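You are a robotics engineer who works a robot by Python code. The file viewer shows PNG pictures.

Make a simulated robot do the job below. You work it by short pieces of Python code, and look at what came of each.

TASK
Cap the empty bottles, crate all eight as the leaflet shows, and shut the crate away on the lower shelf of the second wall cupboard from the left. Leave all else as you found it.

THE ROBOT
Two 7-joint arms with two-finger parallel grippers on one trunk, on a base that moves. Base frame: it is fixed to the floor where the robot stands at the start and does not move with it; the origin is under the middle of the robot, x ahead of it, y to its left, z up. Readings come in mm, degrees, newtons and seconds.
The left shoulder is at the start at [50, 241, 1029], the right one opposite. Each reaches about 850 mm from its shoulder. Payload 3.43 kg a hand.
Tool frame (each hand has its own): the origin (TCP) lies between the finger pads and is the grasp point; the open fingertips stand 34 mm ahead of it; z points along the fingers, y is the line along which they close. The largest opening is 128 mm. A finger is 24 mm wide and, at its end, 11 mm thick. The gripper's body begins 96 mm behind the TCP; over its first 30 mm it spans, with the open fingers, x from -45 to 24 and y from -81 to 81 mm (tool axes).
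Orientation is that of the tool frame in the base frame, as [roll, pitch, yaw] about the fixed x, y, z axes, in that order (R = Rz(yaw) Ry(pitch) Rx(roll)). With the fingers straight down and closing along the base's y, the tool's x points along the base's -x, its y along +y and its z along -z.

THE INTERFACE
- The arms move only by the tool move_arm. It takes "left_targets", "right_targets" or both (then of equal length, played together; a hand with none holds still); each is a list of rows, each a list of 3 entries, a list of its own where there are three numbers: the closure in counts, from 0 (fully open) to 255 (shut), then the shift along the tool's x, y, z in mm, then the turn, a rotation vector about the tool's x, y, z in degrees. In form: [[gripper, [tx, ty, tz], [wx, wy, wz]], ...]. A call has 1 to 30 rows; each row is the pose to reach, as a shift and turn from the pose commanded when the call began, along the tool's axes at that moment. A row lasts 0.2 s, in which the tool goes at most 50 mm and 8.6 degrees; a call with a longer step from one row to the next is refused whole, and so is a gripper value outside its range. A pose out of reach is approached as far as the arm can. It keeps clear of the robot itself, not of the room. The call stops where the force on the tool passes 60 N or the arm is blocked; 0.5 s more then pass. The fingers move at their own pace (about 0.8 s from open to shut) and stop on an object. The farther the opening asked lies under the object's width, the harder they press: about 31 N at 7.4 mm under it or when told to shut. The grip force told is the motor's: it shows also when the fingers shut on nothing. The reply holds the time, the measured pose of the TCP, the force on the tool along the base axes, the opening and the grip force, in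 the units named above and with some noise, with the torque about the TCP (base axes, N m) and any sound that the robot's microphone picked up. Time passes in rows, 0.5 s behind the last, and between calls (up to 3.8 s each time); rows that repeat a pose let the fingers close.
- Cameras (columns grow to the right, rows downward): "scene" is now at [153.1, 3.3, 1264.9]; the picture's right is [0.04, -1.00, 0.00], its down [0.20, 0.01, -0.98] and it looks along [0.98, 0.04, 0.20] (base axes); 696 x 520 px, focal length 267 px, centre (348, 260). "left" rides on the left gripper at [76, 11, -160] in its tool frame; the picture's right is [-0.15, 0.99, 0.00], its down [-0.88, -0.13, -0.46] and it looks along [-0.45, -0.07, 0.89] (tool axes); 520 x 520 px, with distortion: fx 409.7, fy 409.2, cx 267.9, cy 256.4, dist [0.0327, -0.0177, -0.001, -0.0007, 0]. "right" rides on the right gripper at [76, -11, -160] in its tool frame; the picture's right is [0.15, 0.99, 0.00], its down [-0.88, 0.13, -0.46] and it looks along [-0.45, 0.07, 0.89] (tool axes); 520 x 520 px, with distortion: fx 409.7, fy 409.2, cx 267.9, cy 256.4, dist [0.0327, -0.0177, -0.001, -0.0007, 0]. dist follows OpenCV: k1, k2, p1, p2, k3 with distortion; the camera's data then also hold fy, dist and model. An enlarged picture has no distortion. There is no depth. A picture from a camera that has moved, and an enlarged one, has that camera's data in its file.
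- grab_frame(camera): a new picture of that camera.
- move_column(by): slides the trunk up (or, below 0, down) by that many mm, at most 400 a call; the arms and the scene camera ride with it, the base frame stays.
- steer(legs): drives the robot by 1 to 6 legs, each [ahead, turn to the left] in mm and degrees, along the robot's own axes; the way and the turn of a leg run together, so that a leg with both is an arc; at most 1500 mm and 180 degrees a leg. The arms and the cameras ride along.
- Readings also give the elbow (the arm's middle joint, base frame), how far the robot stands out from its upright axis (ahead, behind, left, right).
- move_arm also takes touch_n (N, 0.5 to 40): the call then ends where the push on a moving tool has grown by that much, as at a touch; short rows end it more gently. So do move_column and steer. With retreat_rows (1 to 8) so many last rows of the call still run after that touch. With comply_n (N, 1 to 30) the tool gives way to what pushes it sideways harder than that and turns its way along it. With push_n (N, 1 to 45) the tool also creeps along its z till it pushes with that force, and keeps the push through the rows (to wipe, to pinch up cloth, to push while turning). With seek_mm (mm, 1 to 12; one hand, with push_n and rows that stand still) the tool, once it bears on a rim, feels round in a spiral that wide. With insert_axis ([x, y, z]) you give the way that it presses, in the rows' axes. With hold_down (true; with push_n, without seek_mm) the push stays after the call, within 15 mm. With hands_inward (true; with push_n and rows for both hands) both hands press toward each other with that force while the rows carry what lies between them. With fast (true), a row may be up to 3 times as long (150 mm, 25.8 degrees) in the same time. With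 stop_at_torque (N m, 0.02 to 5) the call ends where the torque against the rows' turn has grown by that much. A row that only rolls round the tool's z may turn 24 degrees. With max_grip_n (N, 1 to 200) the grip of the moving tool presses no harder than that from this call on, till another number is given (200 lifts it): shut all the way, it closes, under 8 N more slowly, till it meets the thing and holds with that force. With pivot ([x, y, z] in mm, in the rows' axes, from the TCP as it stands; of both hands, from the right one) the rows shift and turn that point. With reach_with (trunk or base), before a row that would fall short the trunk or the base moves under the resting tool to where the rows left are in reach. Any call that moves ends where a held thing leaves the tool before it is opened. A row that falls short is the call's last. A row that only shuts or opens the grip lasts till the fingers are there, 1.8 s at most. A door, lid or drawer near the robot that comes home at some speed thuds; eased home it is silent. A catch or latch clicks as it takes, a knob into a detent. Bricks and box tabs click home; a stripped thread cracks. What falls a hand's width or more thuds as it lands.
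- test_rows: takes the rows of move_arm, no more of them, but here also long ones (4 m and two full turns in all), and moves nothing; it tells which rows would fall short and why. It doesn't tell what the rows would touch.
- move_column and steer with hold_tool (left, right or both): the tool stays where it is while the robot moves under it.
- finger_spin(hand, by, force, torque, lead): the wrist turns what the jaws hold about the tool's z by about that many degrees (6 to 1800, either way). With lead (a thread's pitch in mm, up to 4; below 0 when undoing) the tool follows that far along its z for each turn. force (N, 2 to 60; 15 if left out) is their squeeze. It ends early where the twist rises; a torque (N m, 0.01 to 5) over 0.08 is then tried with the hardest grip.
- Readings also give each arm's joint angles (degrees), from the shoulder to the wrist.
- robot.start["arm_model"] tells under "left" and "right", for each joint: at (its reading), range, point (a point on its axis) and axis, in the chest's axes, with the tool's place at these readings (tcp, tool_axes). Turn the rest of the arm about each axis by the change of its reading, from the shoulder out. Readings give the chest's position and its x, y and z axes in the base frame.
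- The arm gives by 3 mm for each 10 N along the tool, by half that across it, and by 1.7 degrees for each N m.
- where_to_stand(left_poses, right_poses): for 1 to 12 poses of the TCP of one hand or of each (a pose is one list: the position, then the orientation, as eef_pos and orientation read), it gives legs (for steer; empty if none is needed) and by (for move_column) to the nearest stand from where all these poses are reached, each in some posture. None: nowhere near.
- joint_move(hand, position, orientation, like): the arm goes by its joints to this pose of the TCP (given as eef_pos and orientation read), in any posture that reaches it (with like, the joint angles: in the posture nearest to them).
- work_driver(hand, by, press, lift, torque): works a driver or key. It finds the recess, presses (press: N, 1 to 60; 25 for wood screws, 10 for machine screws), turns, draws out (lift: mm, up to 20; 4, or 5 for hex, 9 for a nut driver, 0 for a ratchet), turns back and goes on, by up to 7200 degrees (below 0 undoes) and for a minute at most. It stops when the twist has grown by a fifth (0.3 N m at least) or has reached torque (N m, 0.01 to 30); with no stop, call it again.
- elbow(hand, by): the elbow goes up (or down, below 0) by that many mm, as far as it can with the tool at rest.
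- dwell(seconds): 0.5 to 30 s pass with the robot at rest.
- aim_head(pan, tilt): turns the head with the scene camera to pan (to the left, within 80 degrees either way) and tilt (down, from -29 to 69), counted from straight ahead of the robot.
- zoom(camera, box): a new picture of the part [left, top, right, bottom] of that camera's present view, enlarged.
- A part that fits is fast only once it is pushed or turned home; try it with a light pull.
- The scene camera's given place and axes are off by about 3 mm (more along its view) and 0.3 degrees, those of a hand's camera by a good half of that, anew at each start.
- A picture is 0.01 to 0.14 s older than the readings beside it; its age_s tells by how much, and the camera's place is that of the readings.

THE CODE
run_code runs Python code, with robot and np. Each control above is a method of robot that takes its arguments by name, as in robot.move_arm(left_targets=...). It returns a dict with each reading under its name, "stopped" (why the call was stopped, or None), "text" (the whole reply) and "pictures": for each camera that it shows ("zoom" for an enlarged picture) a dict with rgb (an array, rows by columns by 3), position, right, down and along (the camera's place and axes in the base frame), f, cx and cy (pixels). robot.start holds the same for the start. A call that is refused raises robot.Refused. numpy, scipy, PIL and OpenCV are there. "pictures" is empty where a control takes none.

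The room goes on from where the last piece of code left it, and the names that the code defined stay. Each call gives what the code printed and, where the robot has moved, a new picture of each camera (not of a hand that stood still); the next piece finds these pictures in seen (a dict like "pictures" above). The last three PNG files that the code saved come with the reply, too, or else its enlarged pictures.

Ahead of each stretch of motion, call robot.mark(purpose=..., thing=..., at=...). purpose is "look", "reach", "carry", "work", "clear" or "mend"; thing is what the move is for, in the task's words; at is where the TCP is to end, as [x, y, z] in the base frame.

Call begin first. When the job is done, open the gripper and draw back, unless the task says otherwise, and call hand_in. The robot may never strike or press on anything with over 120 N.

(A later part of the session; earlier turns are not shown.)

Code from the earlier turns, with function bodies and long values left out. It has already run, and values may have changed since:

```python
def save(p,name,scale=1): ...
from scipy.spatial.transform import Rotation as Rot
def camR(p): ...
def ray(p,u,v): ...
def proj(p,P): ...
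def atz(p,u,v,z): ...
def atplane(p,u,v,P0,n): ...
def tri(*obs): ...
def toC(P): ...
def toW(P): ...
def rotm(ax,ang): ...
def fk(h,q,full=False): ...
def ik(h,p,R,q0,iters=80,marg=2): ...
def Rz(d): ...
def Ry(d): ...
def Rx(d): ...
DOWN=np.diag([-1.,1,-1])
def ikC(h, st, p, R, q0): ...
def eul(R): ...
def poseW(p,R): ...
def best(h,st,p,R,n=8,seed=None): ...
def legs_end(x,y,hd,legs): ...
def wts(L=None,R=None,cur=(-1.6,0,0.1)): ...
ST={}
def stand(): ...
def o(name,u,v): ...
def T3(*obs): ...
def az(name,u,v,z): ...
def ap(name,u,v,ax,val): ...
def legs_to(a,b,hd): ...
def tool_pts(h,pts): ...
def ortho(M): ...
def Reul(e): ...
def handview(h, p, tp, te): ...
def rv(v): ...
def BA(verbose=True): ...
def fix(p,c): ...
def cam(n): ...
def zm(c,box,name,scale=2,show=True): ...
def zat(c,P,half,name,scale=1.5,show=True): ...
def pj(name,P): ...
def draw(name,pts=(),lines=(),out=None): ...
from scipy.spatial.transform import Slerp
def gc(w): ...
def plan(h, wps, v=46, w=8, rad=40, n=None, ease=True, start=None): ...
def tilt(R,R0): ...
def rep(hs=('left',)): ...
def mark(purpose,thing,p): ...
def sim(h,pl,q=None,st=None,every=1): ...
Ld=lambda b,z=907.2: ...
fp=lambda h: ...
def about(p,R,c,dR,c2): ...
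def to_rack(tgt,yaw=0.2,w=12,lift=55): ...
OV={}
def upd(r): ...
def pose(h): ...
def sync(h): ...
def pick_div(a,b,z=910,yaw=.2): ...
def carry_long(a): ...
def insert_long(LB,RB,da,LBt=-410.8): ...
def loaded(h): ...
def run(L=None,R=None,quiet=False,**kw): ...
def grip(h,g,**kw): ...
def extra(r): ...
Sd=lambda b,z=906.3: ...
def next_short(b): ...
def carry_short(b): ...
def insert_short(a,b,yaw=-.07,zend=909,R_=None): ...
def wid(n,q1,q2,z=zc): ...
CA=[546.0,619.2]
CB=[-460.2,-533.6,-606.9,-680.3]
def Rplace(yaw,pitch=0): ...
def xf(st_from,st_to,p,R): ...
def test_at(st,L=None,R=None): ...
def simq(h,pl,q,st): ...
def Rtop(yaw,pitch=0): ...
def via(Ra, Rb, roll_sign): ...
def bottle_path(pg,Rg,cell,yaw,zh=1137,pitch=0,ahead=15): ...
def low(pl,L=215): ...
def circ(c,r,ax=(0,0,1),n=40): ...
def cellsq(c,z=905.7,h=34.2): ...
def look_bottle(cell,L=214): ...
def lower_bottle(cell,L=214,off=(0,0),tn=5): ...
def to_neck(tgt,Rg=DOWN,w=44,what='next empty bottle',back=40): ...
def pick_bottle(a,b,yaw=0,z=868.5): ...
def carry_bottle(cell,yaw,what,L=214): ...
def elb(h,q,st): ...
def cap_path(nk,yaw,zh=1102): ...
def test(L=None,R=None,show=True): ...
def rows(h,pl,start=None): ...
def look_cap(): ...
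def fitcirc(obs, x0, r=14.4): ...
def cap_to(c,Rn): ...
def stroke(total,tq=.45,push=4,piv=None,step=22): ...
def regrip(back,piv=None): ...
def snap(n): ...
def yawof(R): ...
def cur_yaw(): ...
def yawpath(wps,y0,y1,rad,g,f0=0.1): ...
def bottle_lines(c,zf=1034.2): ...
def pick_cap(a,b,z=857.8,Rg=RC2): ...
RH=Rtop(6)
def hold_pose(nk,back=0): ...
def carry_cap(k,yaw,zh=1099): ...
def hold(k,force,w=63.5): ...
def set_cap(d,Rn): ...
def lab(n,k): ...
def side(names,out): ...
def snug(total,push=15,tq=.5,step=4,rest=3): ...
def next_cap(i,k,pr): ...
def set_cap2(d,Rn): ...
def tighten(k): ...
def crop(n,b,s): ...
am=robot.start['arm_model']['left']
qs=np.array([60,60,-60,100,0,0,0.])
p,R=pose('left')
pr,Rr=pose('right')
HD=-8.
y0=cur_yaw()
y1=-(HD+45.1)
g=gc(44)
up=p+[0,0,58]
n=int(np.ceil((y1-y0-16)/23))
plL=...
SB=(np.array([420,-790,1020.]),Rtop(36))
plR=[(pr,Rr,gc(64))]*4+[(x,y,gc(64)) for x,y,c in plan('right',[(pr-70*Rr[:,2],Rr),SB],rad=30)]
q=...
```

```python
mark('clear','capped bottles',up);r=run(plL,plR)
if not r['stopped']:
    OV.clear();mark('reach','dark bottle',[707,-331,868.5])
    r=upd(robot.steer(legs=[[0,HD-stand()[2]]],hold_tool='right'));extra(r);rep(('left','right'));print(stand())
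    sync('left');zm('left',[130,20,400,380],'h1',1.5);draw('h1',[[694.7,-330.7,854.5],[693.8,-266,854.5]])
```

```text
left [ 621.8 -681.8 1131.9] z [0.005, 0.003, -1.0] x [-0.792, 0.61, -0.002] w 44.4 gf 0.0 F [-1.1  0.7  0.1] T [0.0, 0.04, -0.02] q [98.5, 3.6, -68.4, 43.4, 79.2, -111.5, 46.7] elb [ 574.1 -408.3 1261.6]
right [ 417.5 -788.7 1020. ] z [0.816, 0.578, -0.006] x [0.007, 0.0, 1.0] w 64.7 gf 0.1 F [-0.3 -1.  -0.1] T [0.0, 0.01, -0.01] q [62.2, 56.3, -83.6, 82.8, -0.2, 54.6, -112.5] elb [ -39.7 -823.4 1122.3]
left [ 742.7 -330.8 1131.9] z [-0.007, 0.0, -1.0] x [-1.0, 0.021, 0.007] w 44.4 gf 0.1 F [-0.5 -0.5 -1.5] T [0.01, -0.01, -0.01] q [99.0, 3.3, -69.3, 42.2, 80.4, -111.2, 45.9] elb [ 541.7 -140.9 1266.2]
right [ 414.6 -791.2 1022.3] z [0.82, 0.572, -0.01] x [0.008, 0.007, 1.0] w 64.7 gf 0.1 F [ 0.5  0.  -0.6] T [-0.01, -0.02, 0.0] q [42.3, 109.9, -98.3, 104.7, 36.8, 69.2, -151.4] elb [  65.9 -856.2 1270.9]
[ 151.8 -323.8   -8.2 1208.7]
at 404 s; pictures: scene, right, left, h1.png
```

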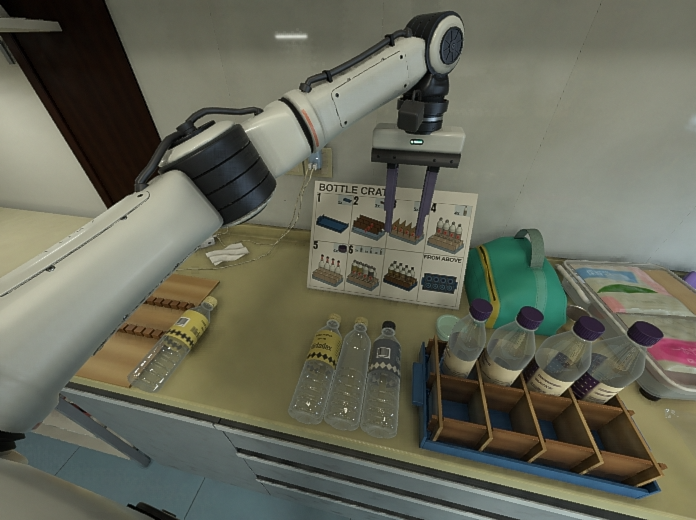

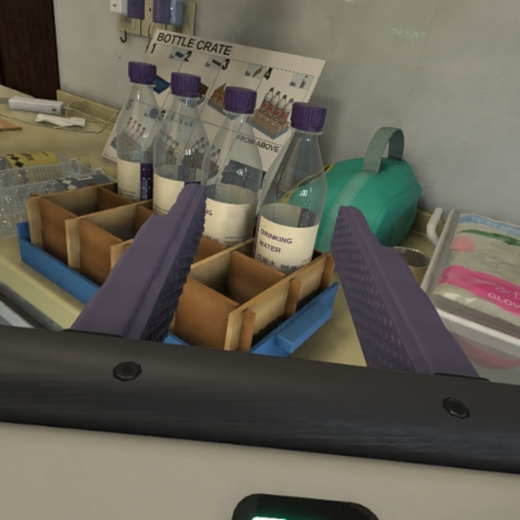

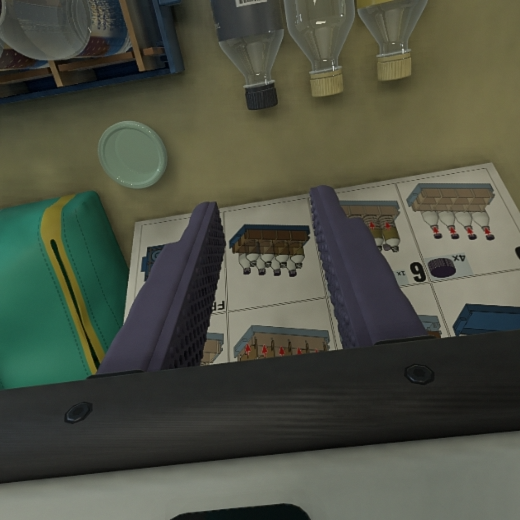

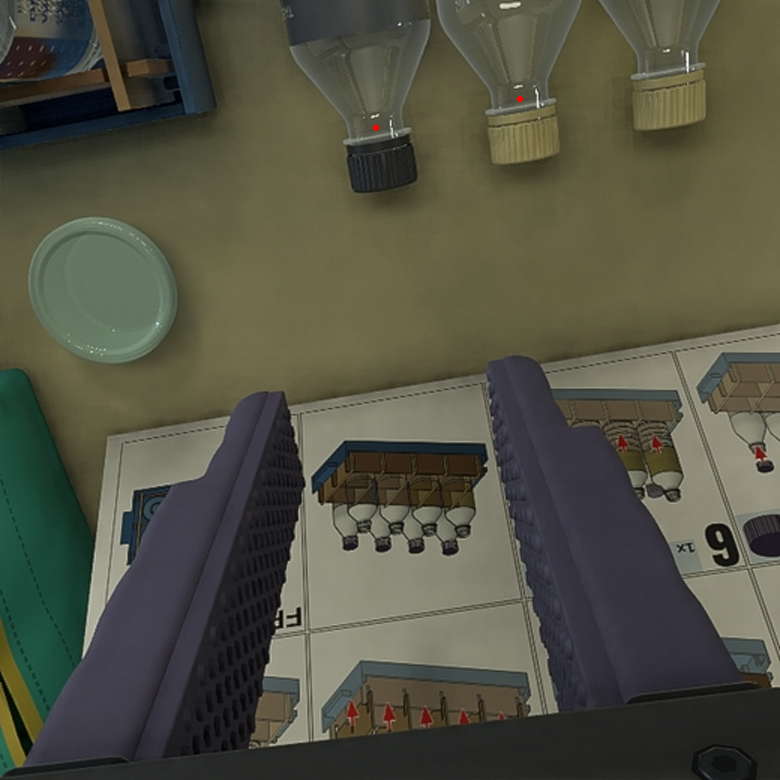

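```python
zm('scene',[340,235,470,310],'lf',2)
zm('left',[235,45,345,125],'fc',2)
print(az('h1',381,165,854.5),az('h1',523,137,854.5),az('h1',669,102,854.5))
```

```text
[ 710.4 -331.3  854.5] [ 709.5 -266.3  854.5] [ 706.  -201.2  854.5]
at 404 s; pictures: lf.png, fc.png
```

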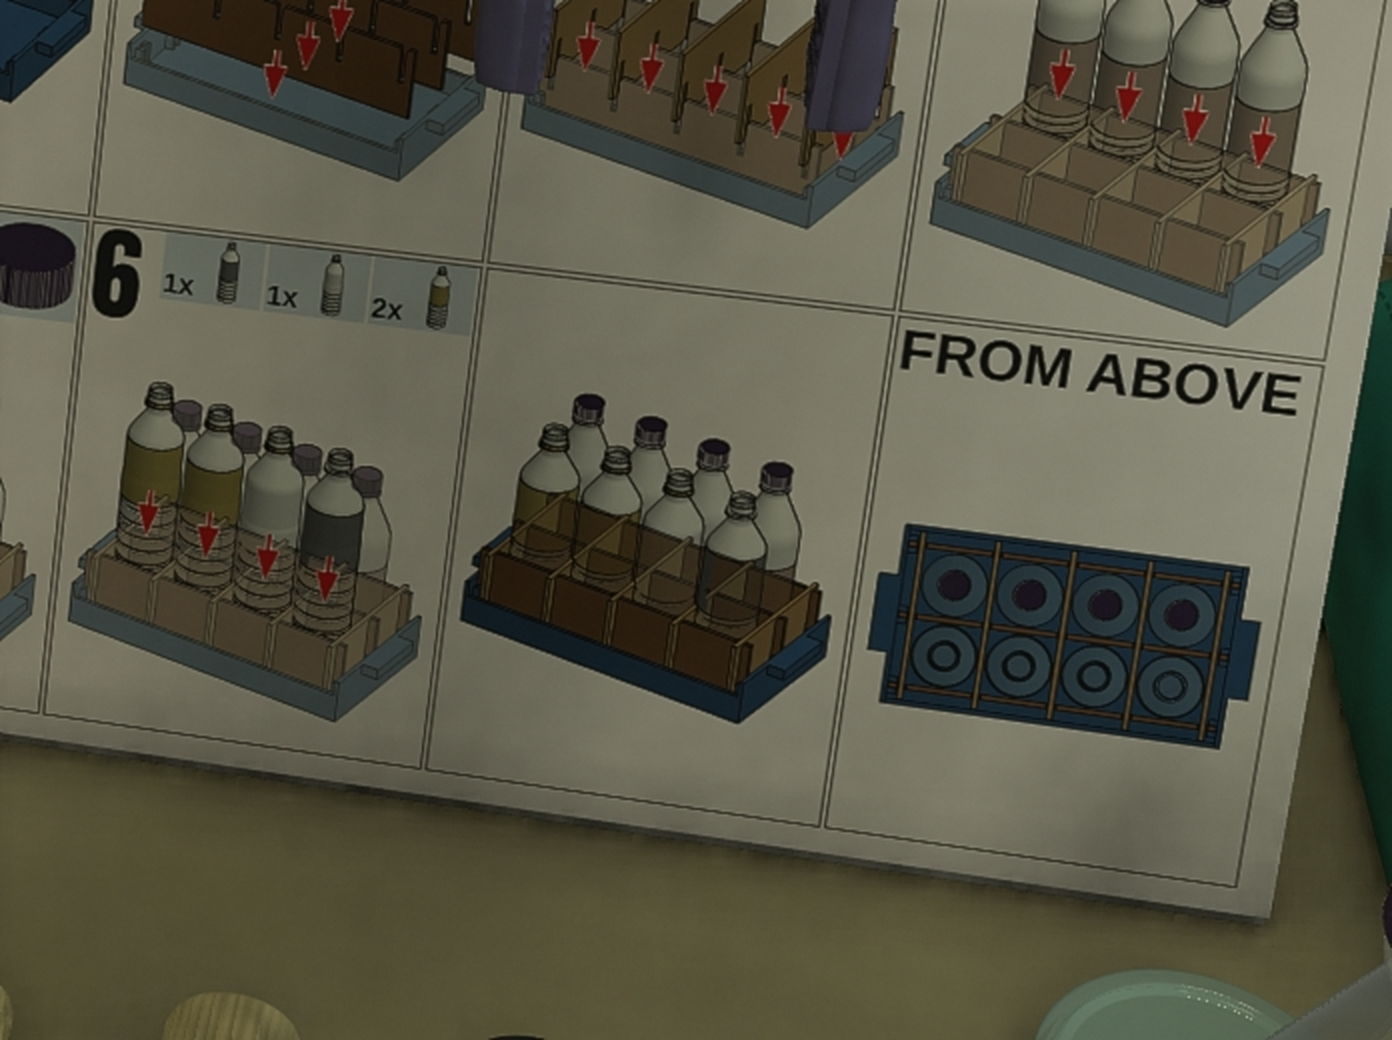

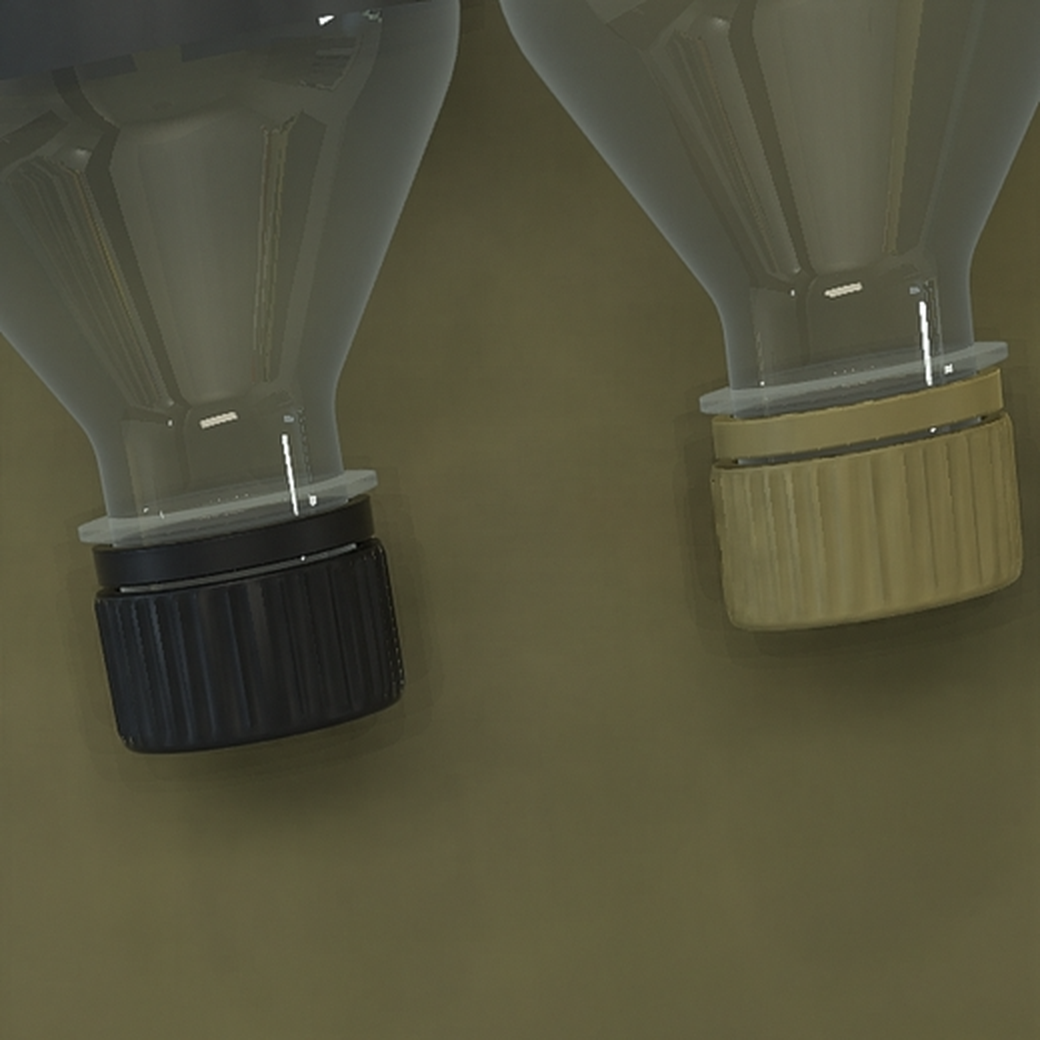

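```python
print(az('fc',228,507,854.5),az('fc',265,722,854.5),az('fc',853,378,854.5),az('fc',878,600,854.5))
def front_path(pg,Rg,cell,yaw,zh,ahead=15):
    Rp=Rplace(yaw);sl=Slerp([0,1],Rot.from_matrix([Rg,Rp]));S=lambda t:sl(t).as_matrix()
    e=np.array([cell[0],cell[1],zh])-ahead*Rp[:,2];d=e[1]-pg[1]
    return [(pg+[0,0,70],Rg),(pg+[-25,.05*d,165],S(.27)),(np.array([.5*(pg[0]+e[0])-15,pg[1]+.36*d,zh-4]),S(.72)),(e+[-8,min(55,-.2*d),12],S(.98)),(e,Rp)],e,Rp
def prof(z): return np.interp(z,[825,995,1025,1058,1058.1],[32.4,32.4,15.5,15.5,-1e3])
def clear(pl,L,front=()):
    out=[]
    for p,R,g in pl:
        s=np.linspace(-10,L,40);P=p+15*R[:,2]+s[:,None]*R[:,0];rb=np.interp(s,[-10,20,55,L],[15,15,32.4,32.4]);m=1e3
        for c in [(CA[1],b) for b in CB]+list(front):
            zz=np.linspace(830,1058,40);Q=np.c_[np.full(40,c[0]),np.full(40,c[1]),zz]
            m=min(m,(np.linalg.norm(P[:,None]-Q[None],axis=2)-rb[:,None]-prof(zz)[None]).min())
        lo=P[:,2]-rb*np.hypot(R[0,0],R[1,0]);ins=(P[:,0]>455)&(P[:,0]<710)&(P[:,1]<-365)
        out.append((round(m),round(lo[ins].min()-906) if ins.any() else None,round(lo.min()),round(P[:,0].min())))
    return out
pg=np.array([708.,-331.3,868.5]);w,e,Rp=front_path(pg,DOWN,(CA[0],CB[3]),-62,923+221)
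pl=plan('left',w,rad=[20,60,80,40],start=(pg,DOWN));print(len(pl),clear(pl,221))
app=plan('left',[([708,-331.3,935],DOWN),(pg,DOWN)])
test(app+pl+plan('left',[(e-[0,0,97],Rp)],start=(e,Rp)))
q=sim('left',app+pl,every=4)
```

```text
[ 698.1 -331.   854.5] [ 719.4 -330.8  854.5] [ 696.8 -266.1  854.5] [ 718.3 -265.8  854.5]
18 [(64, None, 843, 487), (64, None, 886, 486), (63, None, 894, 484), (61, None, 897, 483), (56, None, 900, 483), (46, None, 902, 485), (35, 94, 901, 489), (24, 61, 901, 494), (14, 20, 902, 500), (1, -2, 904, 508), (-15, 1, 907, 517), (-20, 4, 910, 527), (2, 12, 918, 529), (8, 16, 922, 530), (20, 20, 926, 531), (16, 25, 931, 535), (16, 21, 927, 541), (8, 17, 923, 546)]
every row is in reach
0 [ 739.  -330.8 1109.6] [  96.1    5.2  -69.5   47.4   80.2 -109.8   48.8] 0.0 [ 541.8 -126.9 1248.6]
4 [ 709.6 -331.3  934.9] [ 77.2  13.1 -75.   66.5  73.8 -95.8  59.2] 0.0 [ 539.9  -84.3 1146.1]
8 [ 707.3 -331.8  933.5] [ 77.   13.2 -75.1  67.2  73.7 -95.8  59.6] 0.0 [ 539.6  -83.4 1144.9]
12 [ 678.4 -356.6 1033.4] [ 79.3  26.7 -70.1 102.1  66.  -87.1  65.2] 0.0 [ 532.   -11.5 1162.3]
16 [ 634.3 -416.6 1102.3] [ 77.6  29.3 -69.5 121.9  47.2 -74.5  68.4] 0.0 [ 526.6    2.6 1155.3]
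20 [ 573.  -525.4 1147.3] [ 72.   16.9 -76.1 124.4  14.6 -63.9  70.8] 0.0 [ 531.9  -62.6 1119.9]
24 [ 539.  -667.1 1144. ] [ 66.2  -4.2 -83.  101.  -11.  -48.8  73.3] 0.0 [ 509.2 -174.9 1086.7]
at 404 s; pictures: scene
```

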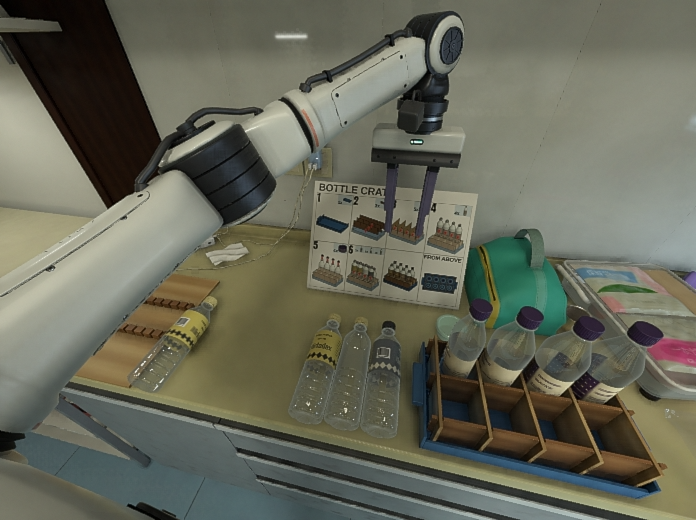

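```python
from scipy.interpolate import PchipInterpolator as PC
def front_path(pg,Rg,cell,yaw,L,zb=924):
    Rp=Rplace(yaw);sl=Slerp([0,1],Rot.from_matrix([Rg,Rp]));off=np.array([L,0,15.]);b0=pg+Rg@off;d=cell[1]-b0[1]
    far=max(b0[1]+380,0)
    T=[0,.14,.4,.68,.88,1]
    bb=[b0[1],b0[1],b0[1]+.16*d if far<150 else b0[1]+.25*d,min(b0[1]+.5*d,b0[1]) if far<150 else b0[1]+.68*d,cell[1]-.1*d,cell[1]]
    B=PC(T,np.c_[[b0[0],b0[0],500,512,530,cell[0]],bb,[b0[2],b0[2]+62,955,945,935,zb]]);F=PC(T,[0,.02,.5,.95,1,1])
    out=[]
    for t in np.linspace(0,1,41)[1:]:
        R=sl(float(np.clip(F(t),0,1))).as_matrix();out.append((B(t)-R@off,R))
    return plan('left',out,rad=0,start=(pg,Rg)),out[-1][0],Rp
pl,e,Rp=front_path(pg,DOWN,(CA[0],CB[3]),-62,221);print(len(pl),clear(pl,221))
test(app+pl+plan('left',[(e-[0,0,97],Rp)],start=(e,Rp)))
q=sim('left',app+pl,every=3)
```

```text
19 [(64, None, 843, 487), (62, None, 882, 487), (49, None, 899, 489), (34, 44, 907, 491), (20, 36, 914, 493), (9, 25, 920, 495), (5, 19, 925, 497), (-6, 24, 930, 499), (-12, 27, 933, 501), (-6, 29, 935, 502), (7, 31, 937, 504), (20, 33, 939, 505), (33, 35, 941, 507), (40, 36, 942, 509), (38, 36, 942, 514), (40, 34, 940, 519), (30, 32, 938, 525), (21, 25, 931, 535), (8, 18, 924, 546)]
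every row is in reach
0 [ 739.  -330.8 1109.6] [  96.1    5.2  -69.5   47.4   80.2 -109.8   48.8] 0.0 [ 541.8 -126.9 1248.6]
3 [ 715.8 -331.2  978.8] [ 81.5  12.3 -73.2  64.8  76.  -99.8  58.1] 0.0 [ 543.8  -89.1 1168.8]
6 [ 708.  -331.3  868.5] [ 71.6  12.3 -77.8  63.6  70.4 -89.1  57.8] 0.0 [ 532.1  -87.7 1115.9]
9 [ 705.4 -351.2  973.6] [ 79.1  15.9 -73.4  77.   72.  -93.6  61.7] 0.0 [ 541.1  -69.2 1156.8]
12 [ 682.2 -399.1 1060.4] [ 82.4  20.3 -70.1  97.7  64.9 -86.7  65.6] 0.0 [ 541.1  -45.7 1176. ]
15 [ 636.4 -434.3 1124.9] [ 82.5  23.9 -68.7 116.5  52.5 -78.8  69.4] 0.0 [ 537.7  -26.1 1178.1]
18 [ 574.7 -459.5 1160.5] [ 78.2  26.2 -71.4 132.5  30.9 -70.7  72.6] 0.0 [ 531.6  -13.8 1156.1]
21 [ 518.6 -516.4 1165.2] [ 68.7  19.5 -80.3 133.7  -0.6 -61.   72.4] 0.0 [ 524.6  -48.2 1103.5]
24 [ 528.4 -648.9 1152.4] [ 67.5  -1.8 -83.4 106.5  -9.8 -52.1  73.7] 0.0 [ 515.1 -162.5 1092.4]
25 [ 539.  -667.1 1145. ] [ 67.1  -4.2 -83.6 101.  -10.9 -49.   74.4] 0.0 [ 511.2 -174.7 1091.2]
at 404 s; pictures: scene
```

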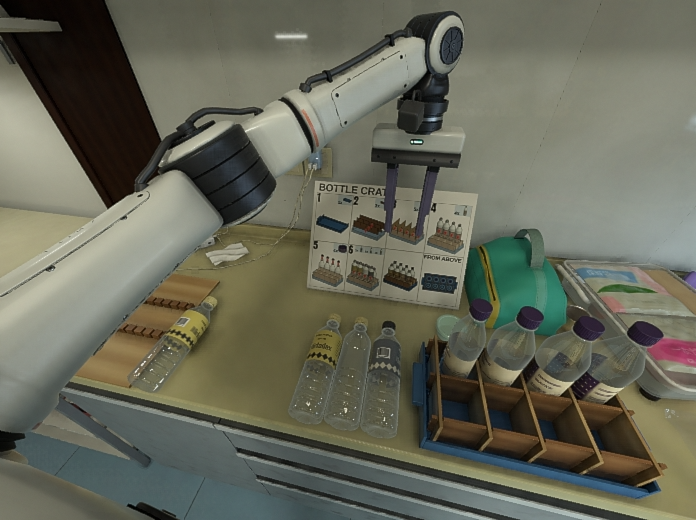

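```python
def front_path(pg,Rg,cell,yaw,L,zb=924):
    Rp=Rplace(yaw);off=np.array([L,0,15.]);b0=pg+Rg@off;d=cell[1]-b0[1]
    T=[0,.14,.42,.7,.88,1]
    b2=max(b0[1]+.3*d,min(b0[1]-12,-335));b3=b2+(cell[1]-b2)*.5
    B=PC(T,np.c_[[b0[0],b0[0],503,522,536,cell[0]],[b0[1],b0[1],b2,b3,cell[1]+.12*(b2-cell[1]),cell[1]],[b0[2],b0[2]+62,950,945,935,zb]])
    F=PC(T,[0,.02,.55,.96,1,1]);G=PC(T,[0,0,.42,.87,1,1])
    out=[]
    for t in np.linspace(0,1,41)[1:]:
        R=Ry(-90*float(F(t)))@Rx(yaw*float(G(t)))@Rg;out.append((B(t)-R@off,R))
    return plan('left',out,rad=0,start=(pg,Rg)),out[-1][0],out[-1][1]
pl,e,Rp=front_path(pg,DOWN,(CA[0],CB[3]),-62,221);print(len(pl),clear(pl,221),np.abs(Rp-Rplace(-62)).max())
test(app+pl+plan('left',[(e-[0,0,97],Rp)],start=(e,Rp)))
q=sim('left',app+pl,every=3)
```

```text
20 [(64, None, 842, 487), (64, None, 881, 487), (63, None, 896, 489), (62, None, 904, 491), (61, None, 910, 493), (60, None, 915, 495), (61, None, 920, 497), (64, None, 924, 500), (66, None, 928, 502), (65, None, 931, 505), (58, None, 933, 507), (47, 30, 936, 510), (36, 33, 939, 513), (29, 35, 941, 516), (33, 37, 943, 519), (28, 37, 943, 524), (31, 35, 941, 528), (22, 32, 938, 533), (17, 25, 931, 540), (8, 18, 924, 546)] 1.9605374942586781e-16
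left hand would fall short: row 19 (row 19: joint 4 at its end (1 is at the shoulder); short by 23.0 mm and 5.0 degrees; another posture of the arm reaches the last pose; with reach_with the robot looks for a place from which the rows are in reach)
0 [ 739.  -330.8 1109.6] [  96.1    5.2  -69.5   47.4   80.2 -109.8   48.8] 0.0 [ 541.8 -126.9 1248.6]
3 [ 715.8 -331.2  978.8] [ 81.5  12.3 -73.2  64.8  76.  -99.8  58.1] 0.0 [ 543.8  -89.1 1168.8]
6 [ 708.  -331.3  868.5] [ 71.6  12.3 -77.8  63.6  70.4 -89.1  57.8] 0.0 [ 532.1  -87.7 1115.9]
9 [ 705.4 -331.4  973.5] [ 79.   18.4 -73.8  79.9  71.1 -94.9  66. ] 0.0 [ 539.8  -55.6 1156.9]
12 [ 683.2 -332.6 1060.2] [ 81.4  30.  -69.7 108.   62.  -89.8  77.3] 0.0 [ 528.5    5.5 1173.9]
15 [ 640.9 -336.2 1122.4] [ 80.8  38.5 -67.6 130.5  48.  -83.8  83.5] 0.0 [ 510.6   48.5 1175.4]
18 [ 586.3 -375.7 1156.8] [ 76.   36.2 -70.  142.   25.9 -79.4  83.5] 7.8 [ 512.3   37.4 1152.2]
21 [ 532.  -474.3 1166.8] [ 67.2  22.  -79.2 139.4  -3.2 -72.3  75.3] 0.0 [ 520.   -34.6 1097.7]
24 [ 526.6 -604.6 1158.7] [ 68.7   5.4 -83.6 116.1  -8.3 -55.5  74.4] 0.0 [ 524.2 -124.6 1098.2]
26 [ 539.  -667.1 1145. ] [ 68.2  -4.  -84.4 101.  -10.9 -49.2  75.8] 0.0 [ 513.3 -174.5 1096.1]
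at 404 s; pictures: scene
```

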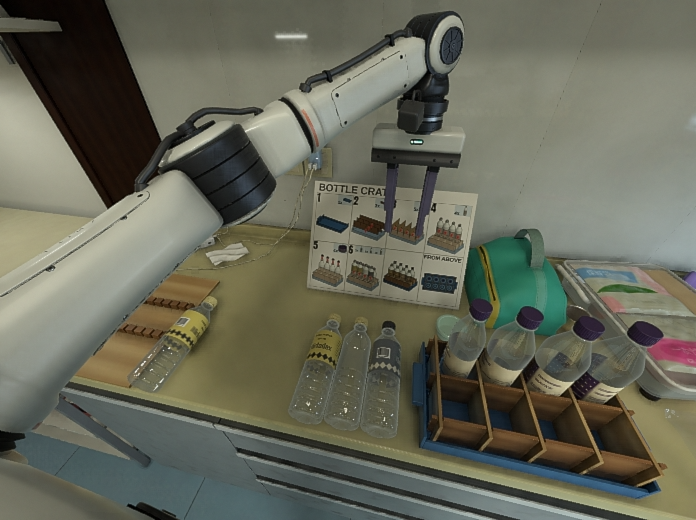

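```python
from scipy.optimize import minimize
def fp(x,pg,Rg,cell,yaw,L,zb=924,n=40):
    off=np.array([L,0,15.]);b0=pg+Rg@off;d=cell[1]-b0[1];T=[0,.14,.42,.7,.88,1]
    B=PC(T,np.c_[[b0[0],b0[0],500+100*x[0],520+100*x[1],537,cell[0]],b0[1]+d*np.array([0,0,x[2],x[3],1-(1-x[3])*.27,1]),[b0[2],b0[2]+62,950+100*x[8],945+50*x[8],935,zb]])
    F=PC(T,[0,.02,x[4],x[5],1,1]);G=PC(T,[0,0,x[6],x[7],1,1]);ts=np.linspace(0,1,n+1)[1:];out=[]
    for b,f,g_ in zip(B(ts),F(ts),G(ts)):
        R=Ry(-90*f)@Rx(yaw*g_)@Rg;out.append((b-R@off,R))
    return out
X0=np.array([0.03,0.02,.25,.62,.5,.94,.45,.87,0])
def front_path(pg,Rg,cell,yaw,L,front=()):
    st=stand();sh=Rz(st[2])@[50,241,0]+[st[0],st[1],st[3]]
    def cost(x):
        w=fp(x,pg,Rg,cell,yaw,L,n=20);c=clear([(p,R,0) for p,R in w[2:-3]],L,front)
        dw=np.array([np.linalg.norm(p-236*R[:,2]-sh) for p,R in w]);we=min(dw[-1]-1,240)
        return sum(max(0,26-k[0])**2+(max(0,24-k[1])**2 if k[1] is not None else 0) for k in c)+(np.maximum(0,we-dw)**2).sum()+300*((x-X0)**2).sum()+1e4*(max(0,x[5]-1)**2+max(0,x[7]-1)**2)
    s=minimize(cost,X0,method='Nelder-Mead',options=dict(initial_simplex=X0+np.r_[np.zeros((1,9)),np.eye(9)*.08],maxfev=260));print(np.round(s.x,2).tolist(),round(s.fun,1))
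    w=fp(s.x,pg,Rg,cell,yaw,L);return plan('left',w,rad=0,start=(pg,Rg)),w[-1][0],w[-1][1]
import time;t=time.time()
pl,e,Rp=front_path(pg,DOWN,(CA[0],CB[3]),-62,221);print(time.time()-t,len(pl),clear(pl,221))
test(app+pl+plan('left',[(e-[0,0,97],Rp)],start=(e,Rp)))
q=sim('left',app+pl,every=3)
```

```text
[-0.0, -0.01, 0.15, 0.66, 0.59, 0.99, 0.47, 0.87, 0.03] 7.8
1.4330124855041504 19 [(64, None, 842, 487), (64, None, 881, 487), (60, None, 897, 488), (55, None, 904, 489), (50, None, 910, 491), (45, None, 916, 493), (42, None, 921, 494), (41, 20, 926, 496), (40, 24, 930, 498), (35, 28, 934, 500), (28, 31, 937, 502), (25, 33, 939, 505), (30, 36, 942, 507), (39, 38, 944, 511), (36, 40, 946, 515), (38, 39, 945, 521), (25, 34, 940, 530), (17, 26, 932, 540), (8, 18, 924, 546)]
every row is in reach
0 [ 739.  -330.8 1109.6] [  96.1    5.2  -69.5   47.4   80.2 -109.8   48.8] 0.0 [ 541.8 -126.9 1248.6]
3 [ 715.8 -331.2  978.8] [ 81.5  12.3 -73.2  64.8  76.  -99.8  58.1] 0.0 [ 543.8  -89.1 1168.8]
6 [ 708.  -331.3  868.5] [ 71.6  12.3 -77.8  63.6  70.4 -89.1  57.8] 0.0 [ 532.1  -87.7 1115.9]
9 [ 704.8 -334.4  974.2] [ 79.   18.1 -73.7  79.8  71.  -94.8  66.3] 0.0 [ 540.   -57.3 1157. ]
12 [ 680.6 -348.3 1061.4] [ 81.7  27.5 -70.2 106.9  61.4 -89.8  78.5] 0.0 [ 532.5   -7.2 1174.7]
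15 [ 635.6 -368.2 1125. ] [ 82.3  32.2 -69.6 127.9  45.9 -85.7  86.2] 0.0 [ 525.1   16.7 1179.1]
18 [ 578.1 -417.8 1160.5] [ 81.   27.3 -76.7 139.3  21.2 -84.1  89.5] 0.0 [ 532.3   -8.9 1168.9]
21 [ 519.6 -518.7 1169.2] [ 80.1  11.9 -90.2 132.9  -5.1 -78.7  87.3] 0.0 [ 541.8  -91.6 1156. ]
24 [ 533.1 -647.4 1152.8] [ 79.9  -0.8 -92.5 106.4 -10.  -53.5  89.3] 0.0 [ 533.9 -159.7 1153.4]
25 [ 539.  -667.1 1145. ] [ 79.   -3.8 -92.9 101.  -11.2 -51.3  90. ] 0.0 [ 529.  -175.4 1148.8]
at 404 s; pictures: scene
```

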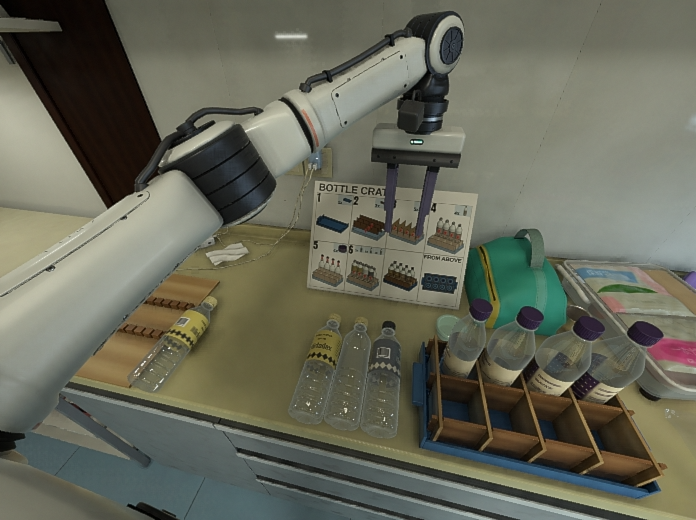

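```python
sync('left');mark('reach','dark bottle',[708,-331,868.5]);run(plan('left',[([708,-331,932],DOWN,gc(44))]))
print(sync('left')[0]);zm('left',[150,40,390,280],'h1',1.5);draw('h1',[[698,-331,854.5],[719.4,-331,854.5]])
```

```text
left [ 708.4 -332.   932.2] z [-0.002, 0.007, -1.0] x [-1.0, 0.002, 0.002] w 44.4 gf 0.0 F [ 0.9  1.  -0.5] T [0.02, 0.02, 0.01] q [77.4, 13.1, -74.9, 66.8, 73.8, -96.3, 59.3] elb [ 540.4  -82.7 1143.3]
[ 708.4 -331.9  932.1]
at 405 s; pictures: scene, left, h1.png
```

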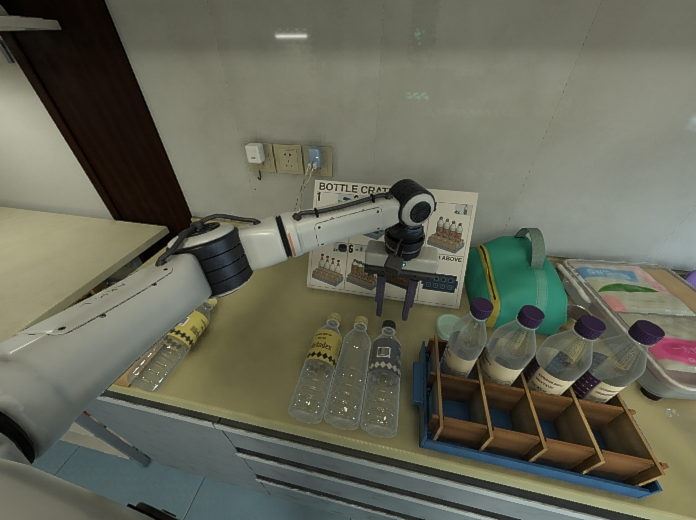

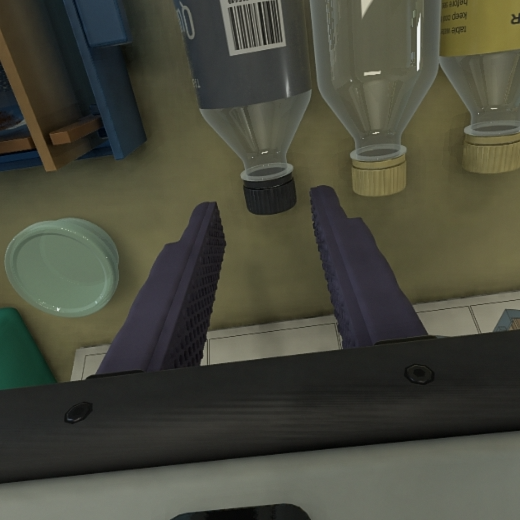

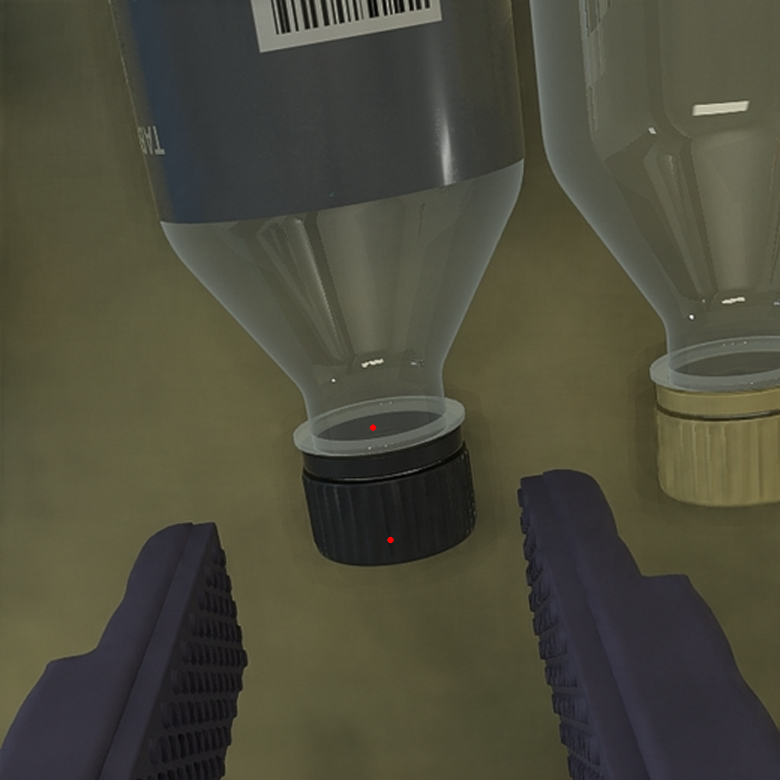

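```python
print(az('h1',380,426,854.5),az('h1',342,190,854.5))
def carry_front(k,yaw,what,L,front=()):
    p,R=sync('left');cell=(CA[0]-1,CB[k]+1)
    pl,e,Rp=front_path(p,DOWN,cell,yaw,L,front)
    print(len(pl),clear(pl,L,front))
    if not test(pl+plan('left',[(e-[0,0,97],Rp)],start=(e,Rp))): return
    mark('carry',what,e-[0,0,97]);run(pl);look_bottle((CA[0],CB[k]),L)
if pick_bottle(712.5,-330): carry_front(3,-62,'dark bottle',225)
```

```text
[ 697.9 -329.7  854.5] [ 657.9 -330.   854.5]
left [ 714.2 -329.5  868.7] z [-0.002, -0.003, -1.0] x [-1.0, 0.002, 0.002] w 29.5 gf 30.6 F [-0.3 -0.   1. ] T [0.01, 0.02, -0.02] q [71.6, 12.3, -76.5, 62.7, 70.0, -89.7, 56.3] elb [ 533.7  -88.  1113.1]
[0.0, -0.01, 0.14, 0.67, 0.58, 0.99, 0.44, 0.88, 0.04] 8.0
19 [(66, None, 842, 489), (66, None, 881, 489), (62, None, 897, 490), (57, None, 905, 491), (52, None, 912, 493), (47, None, 917, 494), (44, None, 923, 496), (43, None, 927, 497), (41, 26, 932, 499), (35, 29, 935, 501), (28, 32, 938, 503), (25, 34, 940, 505), (30, 37, 943, 508), (39, 39, 945, 511), (37, 41, 947, 515), (39, 40, 946, 520), (25, 35, 941, 529), (17, 26, 932, 540), (9, 18, 924, 545)]
every row is in reach
left [ 535.9 -665.5 1149.2] z [0.469, -0.883, 0.005] x [0.004, -0.004, -1.0] w 29.5 gf 31.2 F [-0.9  0.6 -0.5] T [0.0, 0.0, 0.0] q [78.9, -3.6, -92.9, 101.9, -11.5, -52.0, 90.0] elb [ 531.5 -174.2 1150.8]
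[ 536.  -665.5 1148.7] [0.004, -0.004, -1.0]
base [ 544.  -679.6  923.8]
at 414 s; pictures: scene, left, bS.png, bR.png
```

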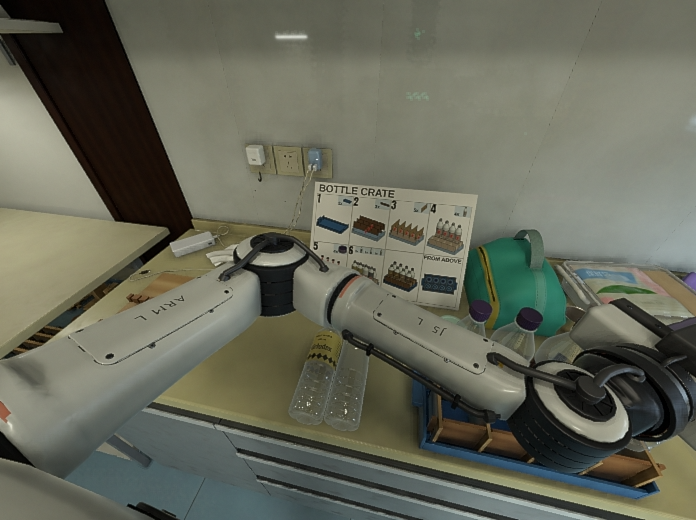

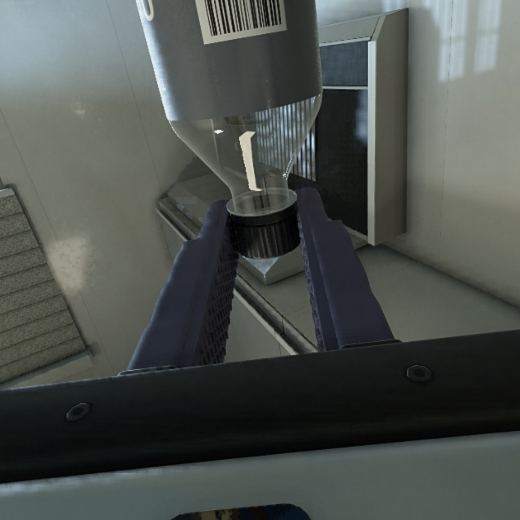

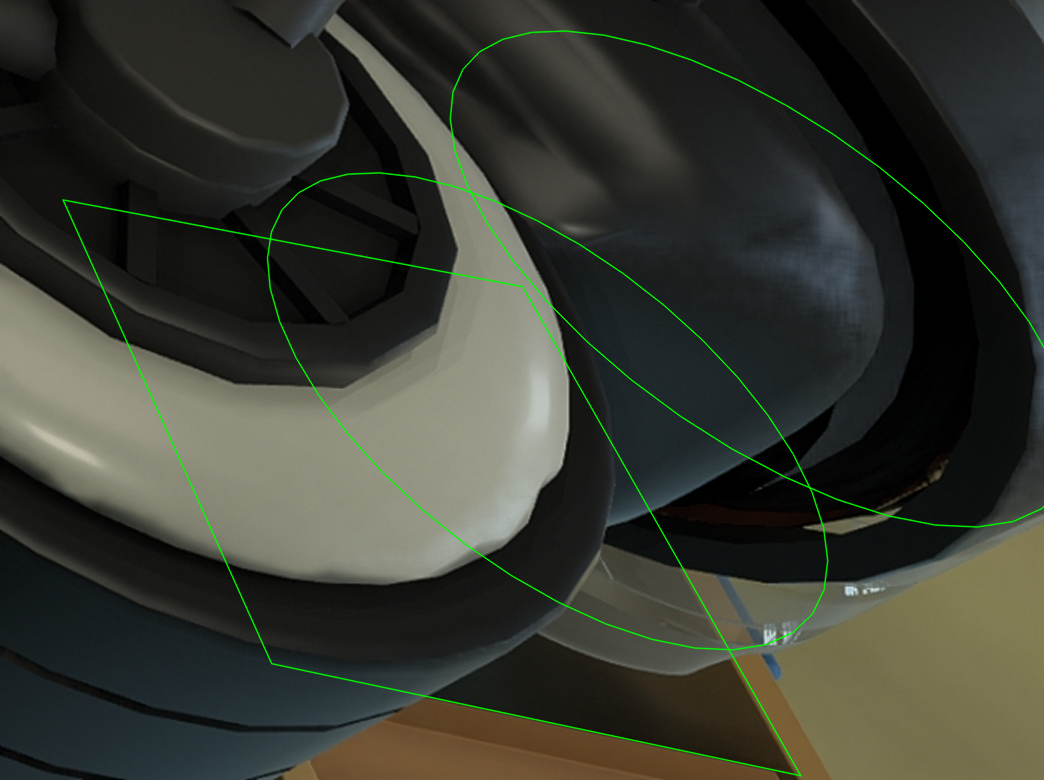

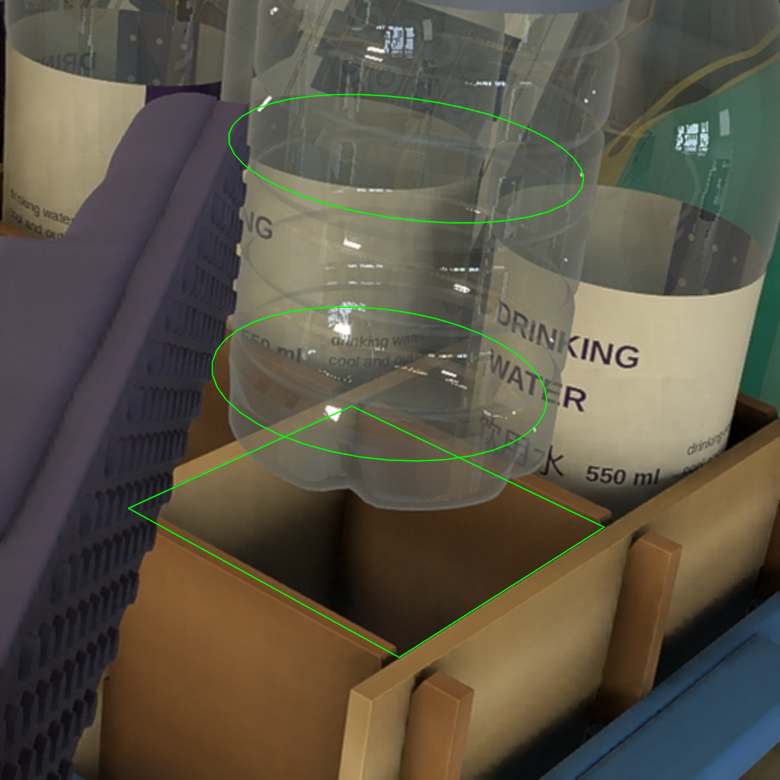

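```python
r=lower_bottle((CA[0],CB[3]),225,off=(-0.7,1.3),tn=4)
```

```text
>> stopped in row 5 (left hand): the force on the tool changed by as much as was asked; the commanded pose now lies on the row's line, as far along as the tool got
left [ 537.6 -664.7 1125.5] z [0.471, -0.882, 0.005] x [0.003, -0.004, -1.0] w 29.5 gf 30.8 F [-0.7  0.2 -0.8] T [0.03, -0.04, 0.01] q [75.1, -3.3, -93.9, 100.8, -15.6, -51.0, 90.4] elb [ 526.3 -173.7 1130. ]
base z [ 545.3 -678.9  900.6]
at 415 s; pictures: scene, left
```

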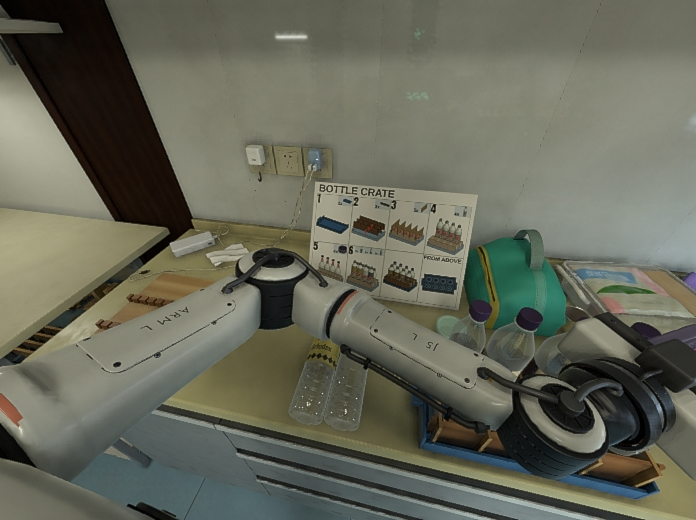

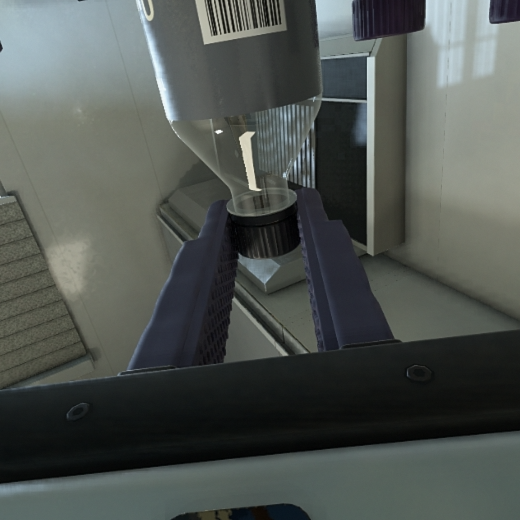

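```python
p,R=sync('left');base=p+R@[225,0,15];print(base)
for c,n,hf in(('scene','bS',40),('right','bR',70)):
    zat(c,[CA[0],CB[3],910],hf,n,2,show=False);draw(n,[],[circ(base-R[:,0]*14,32.4,R[:,0]),circ(base-R[:,0]*60,32.4,R[:,0]),cellsq((CA[0],CB[3]))])
zm('left',[120,0,380,260],'h1',1.5,show=False);draw('h1',[p+R@[x,0,15] for x in(-7,14.5,60,100)],[circ(p+R@[x,0,15],r_,R[:,0]) for x,r_ in((14.5,15.7),(55,32.4),(95,32.4))])
```

```text
[ 545.3 -678.7  900.3]
at 415 s; pictures: bS.png, bR.png, h1.png
```

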